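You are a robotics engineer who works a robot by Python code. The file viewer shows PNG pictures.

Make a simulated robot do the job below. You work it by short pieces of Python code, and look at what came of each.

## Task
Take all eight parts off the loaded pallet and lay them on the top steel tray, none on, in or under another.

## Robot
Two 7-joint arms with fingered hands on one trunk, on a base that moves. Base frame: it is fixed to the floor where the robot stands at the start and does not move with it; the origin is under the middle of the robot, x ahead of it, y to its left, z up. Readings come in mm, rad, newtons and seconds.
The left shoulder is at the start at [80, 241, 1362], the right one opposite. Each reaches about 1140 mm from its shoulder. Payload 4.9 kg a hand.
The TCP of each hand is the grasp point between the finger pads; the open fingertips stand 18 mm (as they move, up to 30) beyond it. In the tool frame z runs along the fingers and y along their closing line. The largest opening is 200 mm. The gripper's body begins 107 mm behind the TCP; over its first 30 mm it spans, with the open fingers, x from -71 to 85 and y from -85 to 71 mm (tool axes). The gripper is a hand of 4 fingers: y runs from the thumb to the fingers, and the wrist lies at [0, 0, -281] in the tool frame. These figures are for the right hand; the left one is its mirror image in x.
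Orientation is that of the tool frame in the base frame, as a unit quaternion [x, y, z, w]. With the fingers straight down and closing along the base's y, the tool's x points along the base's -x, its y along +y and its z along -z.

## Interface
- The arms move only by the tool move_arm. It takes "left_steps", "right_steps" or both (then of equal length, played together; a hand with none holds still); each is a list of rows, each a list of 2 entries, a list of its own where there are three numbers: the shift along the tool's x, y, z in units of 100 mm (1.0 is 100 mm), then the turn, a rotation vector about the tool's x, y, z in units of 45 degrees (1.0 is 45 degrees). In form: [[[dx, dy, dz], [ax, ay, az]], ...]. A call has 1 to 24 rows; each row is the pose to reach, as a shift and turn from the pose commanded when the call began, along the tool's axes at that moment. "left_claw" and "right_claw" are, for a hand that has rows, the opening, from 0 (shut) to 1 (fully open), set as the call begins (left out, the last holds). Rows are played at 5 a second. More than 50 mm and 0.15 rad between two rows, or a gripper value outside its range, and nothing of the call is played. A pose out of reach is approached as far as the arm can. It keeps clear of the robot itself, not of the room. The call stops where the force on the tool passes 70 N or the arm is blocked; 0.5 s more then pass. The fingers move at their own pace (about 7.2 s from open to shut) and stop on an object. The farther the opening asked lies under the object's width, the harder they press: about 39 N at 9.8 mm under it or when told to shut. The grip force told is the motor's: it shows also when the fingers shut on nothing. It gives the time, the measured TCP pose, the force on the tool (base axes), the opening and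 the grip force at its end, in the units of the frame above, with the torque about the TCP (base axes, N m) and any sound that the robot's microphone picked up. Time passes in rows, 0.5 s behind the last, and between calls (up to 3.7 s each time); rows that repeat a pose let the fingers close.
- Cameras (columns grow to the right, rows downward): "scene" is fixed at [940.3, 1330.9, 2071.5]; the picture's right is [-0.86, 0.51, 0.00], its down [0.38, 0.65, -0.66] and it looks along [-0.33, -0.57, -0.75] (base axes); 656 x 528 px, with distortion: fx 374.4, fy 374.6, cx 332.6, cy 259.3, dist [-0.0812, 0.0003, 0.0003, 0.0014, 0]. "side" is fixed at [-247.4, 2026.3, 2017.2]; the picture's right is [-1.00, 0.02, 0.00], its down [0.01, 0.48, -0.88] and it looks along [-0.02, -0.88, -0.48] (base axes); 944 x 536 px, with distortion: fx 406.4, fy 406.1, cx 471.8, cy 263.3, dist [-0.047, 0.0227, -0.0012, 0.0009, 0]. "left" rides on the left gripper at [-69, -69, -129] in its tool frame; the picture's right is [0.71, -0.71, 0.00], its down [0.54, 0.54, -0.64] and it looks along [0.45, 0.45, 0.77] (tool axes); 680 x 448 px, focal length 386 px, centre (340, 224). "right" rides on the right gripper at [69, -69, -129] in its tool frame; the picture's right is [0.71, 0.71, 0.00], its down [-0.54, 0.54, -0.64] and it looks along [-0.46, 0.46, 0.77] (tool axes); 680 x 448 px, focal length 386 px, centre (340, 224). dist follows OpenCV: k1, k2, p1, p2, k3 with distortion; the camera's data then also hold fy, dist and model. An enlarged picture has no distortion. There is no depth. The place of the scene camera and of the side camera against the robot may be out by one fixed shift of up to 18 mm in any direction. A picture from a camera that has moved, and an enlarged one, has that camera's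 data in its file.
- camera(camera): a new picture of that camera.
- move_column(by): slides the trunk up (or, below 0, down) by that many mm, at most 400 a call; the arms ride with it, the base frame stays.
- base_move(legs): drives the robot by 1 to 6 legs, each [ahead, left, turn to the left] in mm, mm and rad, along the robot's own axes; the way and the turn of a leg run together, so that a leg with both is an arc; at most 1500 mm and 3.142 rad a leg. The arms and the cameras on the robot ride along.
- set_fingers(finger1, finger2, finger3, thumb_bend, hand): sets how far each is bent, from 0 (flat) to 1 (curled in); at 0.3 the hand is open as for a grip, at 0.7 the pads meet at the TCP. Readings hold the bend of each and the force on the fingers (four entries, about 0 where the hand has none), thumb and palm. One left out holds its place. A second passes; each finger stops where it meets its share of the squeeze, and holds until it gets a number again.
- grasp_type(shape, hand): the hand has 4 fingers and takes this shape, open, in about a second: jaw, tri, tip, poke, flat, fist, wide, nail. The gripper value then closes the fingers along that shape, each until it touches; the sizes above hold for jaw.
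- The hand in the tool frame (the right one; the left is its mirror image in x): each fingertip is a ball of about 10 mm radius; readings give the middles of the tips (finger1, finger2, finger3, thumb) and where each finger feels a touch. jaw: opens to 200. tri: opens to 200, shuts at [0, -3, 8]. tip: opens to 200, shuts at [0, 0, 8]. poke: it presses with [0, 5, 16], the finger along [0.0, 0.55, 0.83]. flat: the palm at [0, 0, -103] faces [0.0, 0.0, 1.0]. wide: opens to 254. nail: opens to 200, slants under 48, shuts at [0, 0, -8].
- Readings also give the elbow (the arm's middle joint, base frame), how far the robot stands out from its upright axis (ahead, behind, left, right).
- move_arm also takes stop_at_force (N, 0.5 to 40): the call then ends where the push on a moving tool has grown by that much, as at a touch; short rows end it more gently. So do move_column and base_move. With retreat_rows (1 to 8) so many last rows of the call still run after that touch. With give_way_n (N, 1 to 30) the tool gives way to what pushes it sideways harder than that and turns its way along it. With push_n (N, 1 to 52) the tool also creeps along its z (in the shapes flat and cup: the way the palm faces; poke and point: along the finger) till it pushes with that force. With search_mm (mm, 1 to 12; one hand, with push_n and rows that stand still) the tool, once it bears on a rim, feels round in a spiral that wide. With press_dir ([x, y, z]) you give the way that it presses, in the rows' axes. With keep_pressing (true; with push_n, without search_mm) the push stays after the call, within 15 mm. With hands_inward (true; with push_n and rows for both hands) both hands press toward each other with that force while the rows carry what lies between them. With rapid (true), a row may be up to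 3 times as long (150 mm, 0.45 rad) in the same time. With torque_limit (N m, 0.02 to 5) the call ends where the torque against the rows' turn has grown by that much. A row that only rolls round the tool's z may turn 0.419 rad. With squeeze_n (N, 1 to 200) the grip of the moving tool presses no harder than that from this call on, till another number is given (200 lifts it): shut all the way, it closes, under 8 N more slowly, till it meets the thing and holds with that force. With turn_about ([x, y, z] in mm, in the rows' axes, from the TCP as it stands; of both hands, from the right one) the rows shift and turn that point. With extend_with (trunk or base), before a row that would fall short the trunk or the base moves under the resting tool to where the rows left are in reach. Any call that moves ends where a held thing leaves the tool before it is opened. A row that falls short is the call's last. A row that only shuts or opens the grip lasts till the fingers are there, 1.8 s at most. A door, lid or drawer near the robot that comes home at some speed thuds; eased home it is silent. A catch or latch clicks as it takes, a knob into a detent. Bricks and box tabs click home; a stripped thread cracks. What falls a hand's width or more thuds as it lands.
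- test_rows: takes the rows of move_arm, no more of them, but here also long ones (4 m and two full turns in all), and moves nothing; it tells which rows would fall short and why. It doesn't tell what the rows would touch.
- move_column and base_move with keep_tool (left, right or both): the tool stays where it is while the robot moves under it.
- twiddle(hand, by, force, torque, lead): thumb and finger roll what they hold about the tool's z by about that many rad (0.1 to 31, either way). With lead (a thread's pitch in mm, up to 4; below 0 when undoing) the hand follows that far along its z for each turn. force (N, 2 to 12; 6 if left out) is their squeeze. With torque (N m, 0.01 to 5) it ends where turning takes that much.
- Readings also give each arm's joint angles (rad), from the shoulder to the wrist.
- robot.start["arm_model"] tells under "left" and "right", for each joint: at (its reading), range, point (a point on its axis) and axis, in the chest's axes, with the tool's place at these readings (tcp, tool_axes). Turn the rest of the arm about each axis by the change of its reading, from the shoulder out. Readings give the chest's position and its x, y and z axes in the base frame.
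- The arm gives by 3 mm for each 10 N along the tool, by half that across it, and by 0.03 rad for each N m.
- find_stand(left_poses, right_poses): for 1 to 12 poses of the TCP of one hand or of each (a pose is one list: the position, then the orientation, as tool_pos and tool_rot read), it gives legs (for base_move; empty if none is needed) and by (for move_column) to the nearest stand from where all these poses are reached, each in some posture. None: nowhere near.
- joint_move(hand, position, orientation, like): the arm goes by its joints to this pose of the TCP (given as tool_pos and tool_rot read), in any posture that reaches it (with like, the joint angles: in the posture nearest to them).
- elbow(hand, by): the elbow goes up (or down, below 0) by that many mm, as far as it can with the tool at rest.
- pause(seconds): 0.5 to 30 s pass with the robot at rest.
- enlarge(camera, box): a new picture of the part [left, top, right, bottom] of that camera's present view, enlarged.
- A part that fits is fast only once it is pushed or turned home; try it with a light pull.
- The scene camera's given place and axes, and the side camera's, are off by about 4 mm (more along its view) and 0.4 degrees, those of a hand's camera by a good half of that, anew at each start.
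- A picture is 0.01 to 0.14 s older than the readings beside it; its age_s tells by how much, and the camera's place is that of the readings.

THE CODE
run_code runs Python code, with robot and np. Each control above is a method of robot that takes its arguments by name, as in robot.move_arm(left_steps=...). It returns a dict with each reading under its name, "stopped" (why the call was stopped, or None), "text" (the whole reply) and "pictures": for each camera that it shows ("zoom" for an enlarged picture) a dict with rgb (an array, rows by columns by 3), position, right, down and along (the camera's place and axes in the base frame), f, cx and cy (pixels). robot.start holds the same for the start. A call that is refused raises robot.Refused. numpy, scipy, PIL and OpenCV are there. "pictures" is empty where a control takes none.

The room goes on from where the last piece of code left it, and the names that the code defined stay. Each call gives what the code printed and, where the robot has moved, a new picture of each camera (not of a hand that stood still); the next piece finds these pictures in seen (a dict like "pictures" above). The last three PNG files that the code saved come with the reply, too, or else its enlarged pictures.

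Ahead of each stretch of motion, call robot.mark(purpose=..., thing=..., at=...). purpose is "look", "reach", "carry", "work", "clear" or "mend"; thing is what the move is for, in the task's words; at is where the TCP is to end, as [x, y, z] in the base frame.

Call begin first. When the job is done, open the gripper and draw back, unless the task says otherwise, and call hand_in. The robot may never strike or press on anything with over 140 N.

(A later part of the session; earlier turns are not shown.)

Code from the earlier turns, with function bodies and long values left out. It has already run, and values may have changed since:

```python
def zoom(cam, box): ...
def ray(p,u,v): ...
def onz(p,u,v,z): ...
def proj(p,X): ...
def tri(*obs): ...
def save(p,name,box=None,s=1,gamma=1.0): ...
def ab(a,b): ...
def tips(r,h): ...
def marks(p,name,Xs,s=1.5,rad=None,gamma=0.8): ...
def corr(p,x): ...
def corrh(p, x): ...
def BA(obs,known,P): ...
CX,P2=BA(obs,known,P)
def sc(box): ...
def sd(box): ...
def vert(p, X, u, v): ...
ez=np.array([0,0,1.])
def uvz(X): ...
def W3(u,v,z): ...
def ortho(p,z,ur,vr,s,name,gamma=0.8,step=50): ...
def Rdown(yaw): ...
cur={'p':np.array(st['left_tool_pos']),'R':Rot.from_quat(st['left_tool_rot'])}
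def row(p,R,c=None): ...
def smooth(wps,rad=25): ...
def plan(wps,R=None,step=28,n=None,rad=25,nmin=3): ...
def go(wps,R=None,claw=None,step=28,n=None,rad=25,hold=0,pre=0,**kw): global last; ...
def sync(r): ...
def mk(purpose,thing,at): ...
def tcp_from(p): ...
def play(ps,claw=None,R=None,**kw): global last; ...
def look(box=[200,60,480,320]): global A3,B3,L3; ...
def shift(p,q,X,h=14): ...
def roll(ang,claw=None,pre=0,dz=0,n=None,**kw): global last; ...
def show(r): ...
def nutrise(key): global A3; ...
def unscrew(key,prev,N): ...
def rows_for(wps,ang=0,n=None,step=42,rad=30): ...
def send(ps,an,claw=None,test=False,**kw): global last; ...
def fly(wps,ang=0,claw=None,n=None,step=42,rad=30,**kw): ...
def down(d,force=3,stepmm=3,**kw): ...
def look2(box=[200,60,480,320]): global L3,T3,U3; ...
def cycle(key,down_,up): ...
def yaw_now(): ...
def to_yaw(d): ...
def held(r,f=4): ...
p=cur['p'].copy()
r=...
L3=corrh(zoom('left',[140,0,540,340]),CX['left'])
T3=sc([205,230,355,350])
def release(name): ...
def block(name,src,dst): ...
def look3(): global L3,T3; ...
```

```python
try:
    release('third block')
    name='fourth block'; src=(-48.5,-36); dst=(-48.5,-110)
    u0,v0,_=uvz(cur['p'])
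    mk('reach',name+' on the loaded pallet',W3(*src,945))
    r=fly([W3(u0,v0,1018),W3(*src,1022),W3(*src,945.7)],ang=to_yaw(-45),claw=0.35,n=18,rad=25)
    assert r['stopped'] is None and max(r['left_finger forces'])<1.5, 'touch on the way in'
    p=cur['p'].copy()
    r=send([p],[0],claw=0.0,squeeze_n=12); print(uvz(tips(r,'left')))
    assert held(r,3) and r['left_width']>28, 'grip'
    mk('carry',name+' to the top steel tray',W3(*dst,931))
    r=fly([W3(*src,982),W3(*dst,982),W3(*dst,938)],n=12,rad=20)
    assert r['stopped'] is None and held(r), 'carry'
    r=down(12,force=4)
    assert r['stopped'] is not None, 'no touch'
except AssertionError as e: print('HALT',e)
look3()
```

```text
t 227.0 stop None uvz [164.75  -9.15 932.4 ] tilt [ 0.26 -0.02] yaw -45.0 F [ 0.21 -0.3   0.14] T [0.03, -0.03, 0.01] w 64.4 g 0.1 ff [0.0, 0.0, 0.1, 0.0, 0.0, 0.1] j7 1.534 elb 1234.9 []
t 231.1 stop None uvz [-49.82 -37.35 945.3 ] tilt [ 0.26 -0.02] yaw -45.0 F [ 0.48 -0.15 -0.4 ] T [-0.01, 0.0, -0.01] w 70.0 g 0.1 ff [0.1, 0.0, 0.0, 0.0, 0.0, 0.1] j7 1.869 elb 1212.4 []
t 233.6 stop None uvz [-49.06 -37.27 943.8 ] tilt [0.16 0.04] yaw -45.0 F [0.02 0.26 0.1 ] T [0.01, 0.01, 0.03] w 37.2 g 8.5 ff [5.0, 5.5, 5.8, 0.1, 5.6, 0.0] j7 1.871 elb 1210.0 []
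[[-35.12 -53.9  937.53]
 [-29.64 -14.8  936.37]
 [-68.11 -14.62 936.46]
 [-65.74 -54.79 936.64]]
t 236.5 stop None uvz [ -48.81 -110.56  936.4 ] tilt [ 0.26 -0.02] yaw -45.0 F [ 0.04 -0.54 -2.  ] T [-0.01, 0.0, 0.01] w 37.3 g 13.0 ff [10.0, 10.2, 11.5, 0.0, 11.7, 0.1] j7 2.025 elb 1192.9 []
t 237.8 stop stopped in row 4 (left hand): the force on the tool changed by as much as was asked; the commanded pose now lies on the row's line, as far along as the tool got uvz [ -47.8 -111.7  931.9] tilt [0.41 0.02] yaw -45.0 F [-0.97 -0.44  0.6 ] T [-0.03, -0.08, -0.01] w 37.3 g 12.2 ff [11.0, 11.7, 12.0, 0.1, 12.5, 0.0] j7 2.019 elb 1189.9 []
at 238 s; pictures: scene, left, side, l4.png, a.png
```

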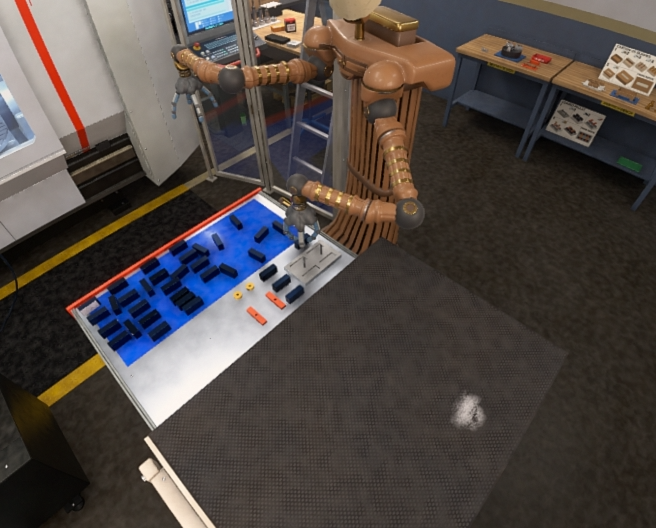

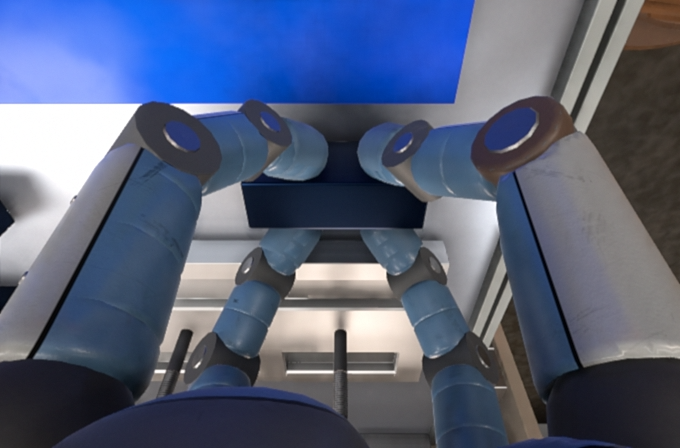

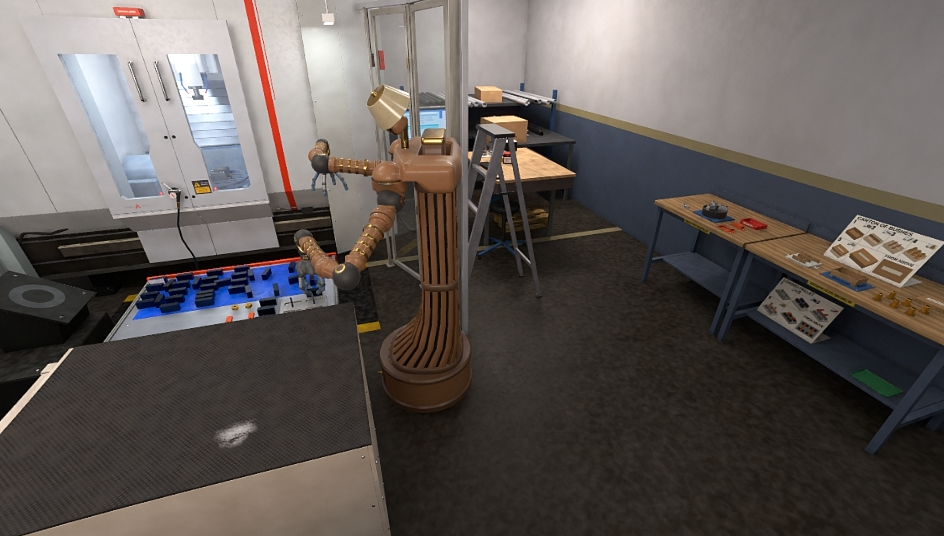

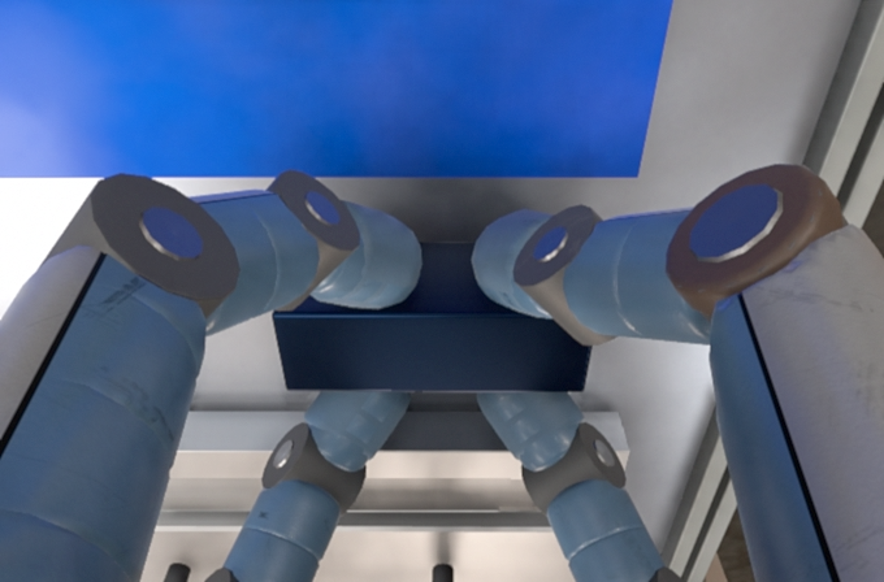

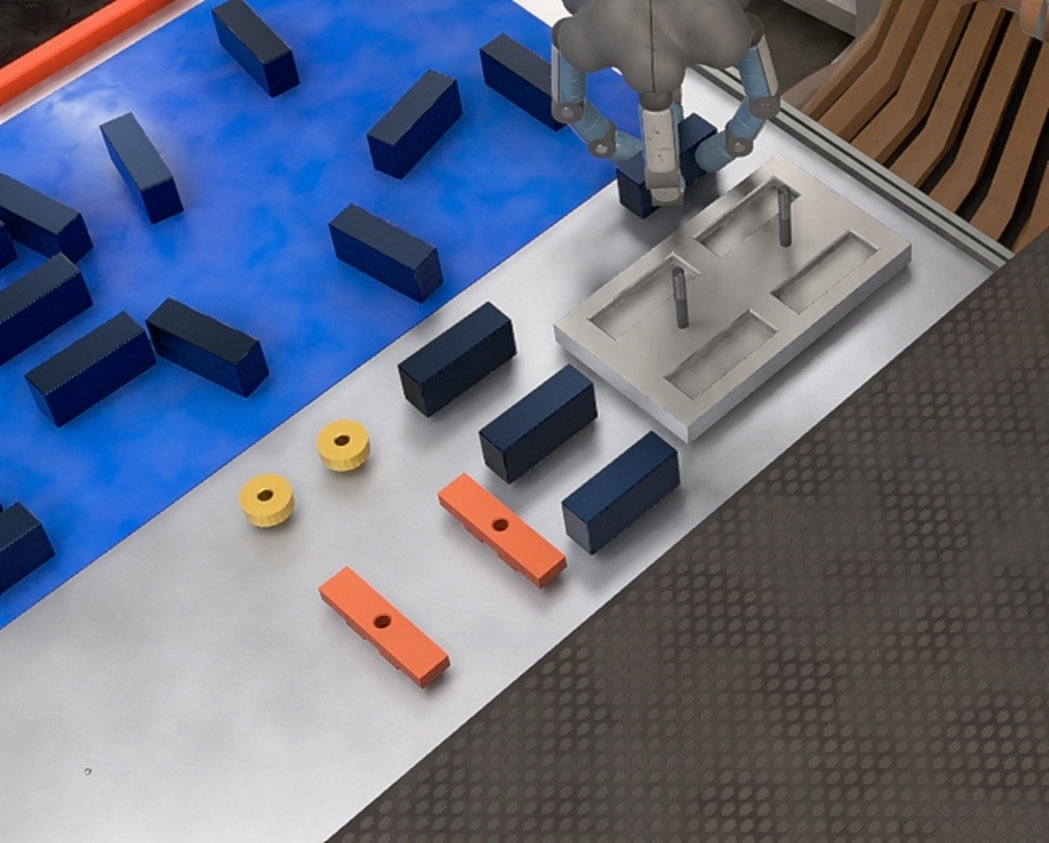

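```python
try:
    u0,v0,_=uvz(cur['p']); mk('clear','fourth block',W3(u0,v0,1110))
    r=send([cur['p'].copy()],[0],claw=0.32)
    assert max(r['left_finger forces'])<1.5 and r['left_width']>55, 'not free'
    p=cur['p'].copy()
    r=send([p+ez*d for d in (8,24,48,78,108,136,158,172,178)],np.zeros(9),claw=0.6)
except AssertionError as e: print('HALT',e)
T3=sc([205,215,355,350]); save(T3,'a.png',s=1.6,gamma=.8)
U3=sd([205,270,345,335]); save(U3,'b.png',s=1.3,gamma=.8)
W2=sc([150,170,400,380]); ortho(W2,903,(-250,650),(-500,300),1.3,'o.png')
```

```text
t 239.2 stop None uvz [ -47.8 -111.7  931.7] tilt [ 0.26 -0.02] yaw -45.0 F [0.22 0.08 0.27] T [-0.01, 0.0, 0.02] w 64.5 g 0.1 ff [0.0, 0.0, 0.1, 0.0, 0.0, 0.0] j7 2.019 elb 1189.9 []
t 241.5 stop None uvz [ -50.02 -111.44 1110.5 ] tilt [ 0.26 -0.02] yaw -45.0 F [ 0.07 -0.12  0.1 ] T [-0.02, 0.01, 0.0] w 119.8 g 0.0 ff [0.0, 0.0, 0.0, 0.1, 0.0, 0.1] j7 2.14 elb 1332.6 []
at 241 s; pictures: scene, left, side, a.png, b.png, o.png
```

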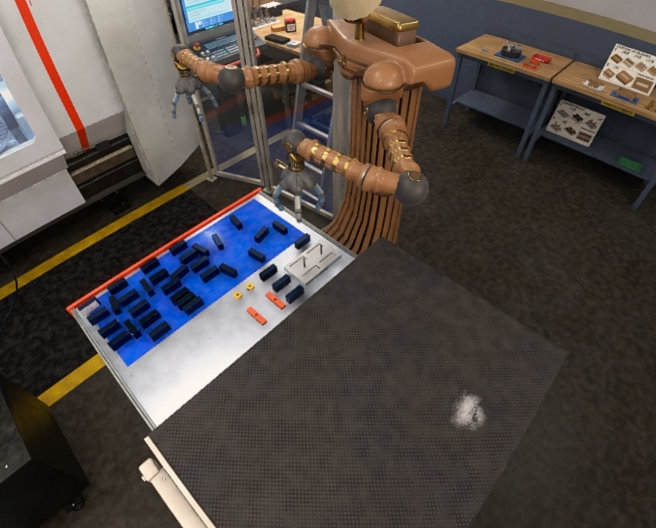

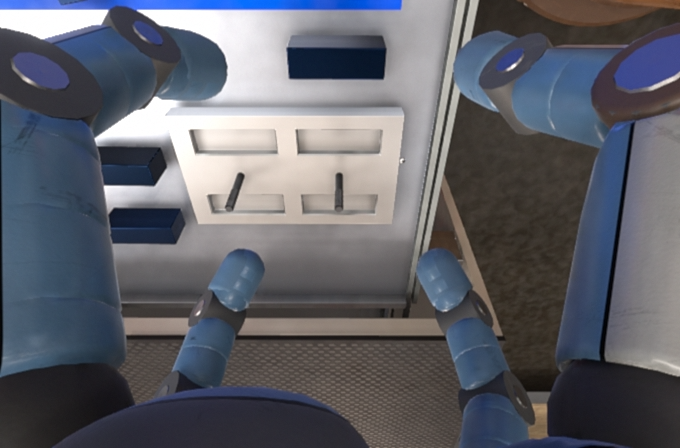

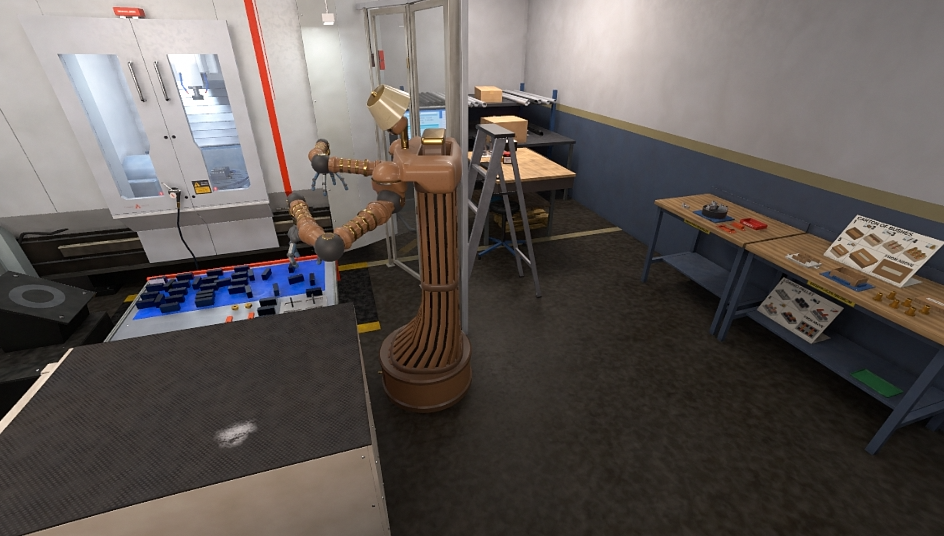

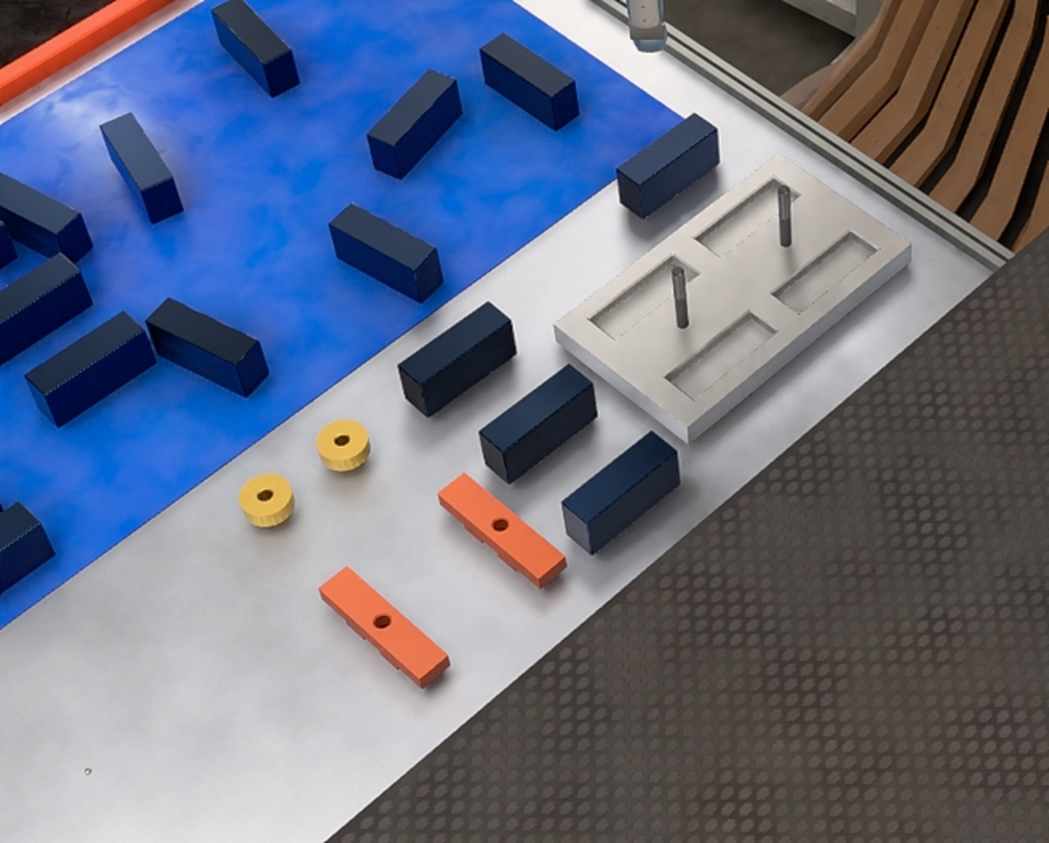

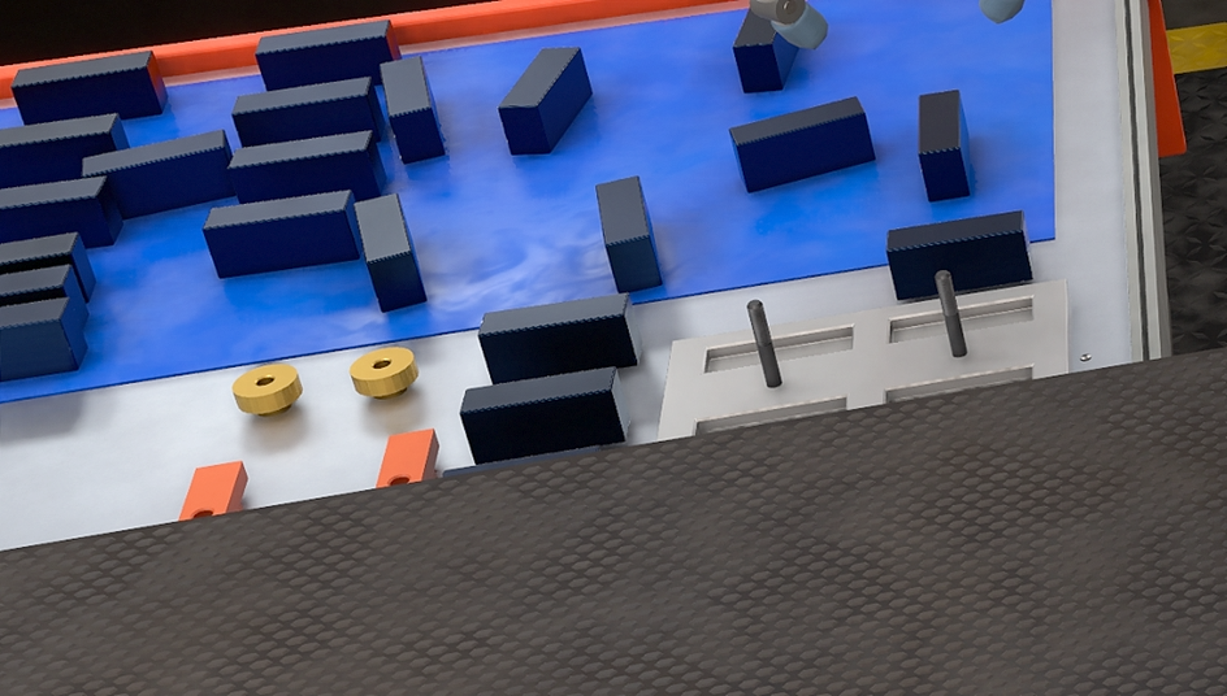

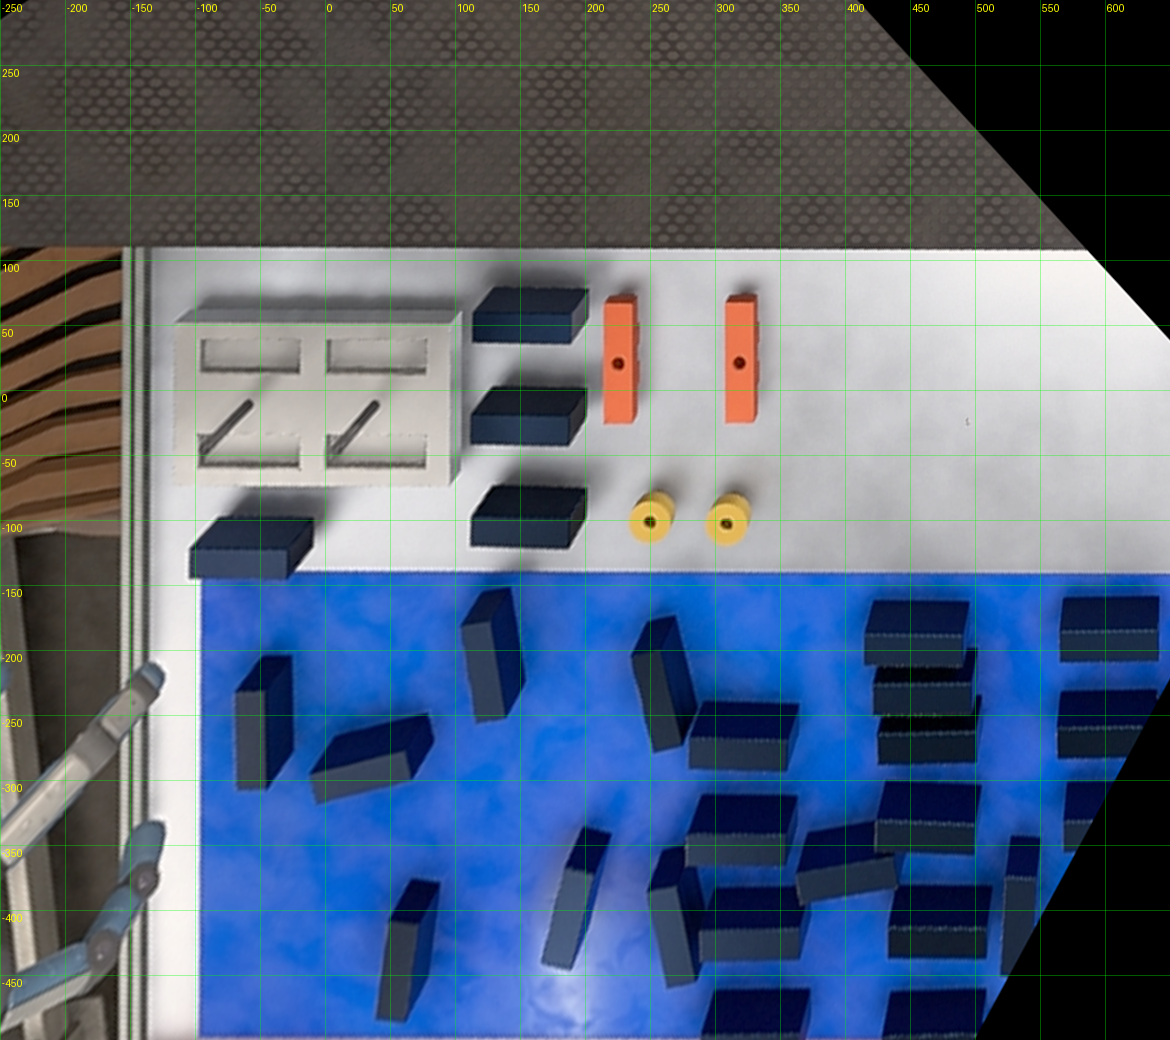

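Request:
hand_in()

```text
Handed in.
```

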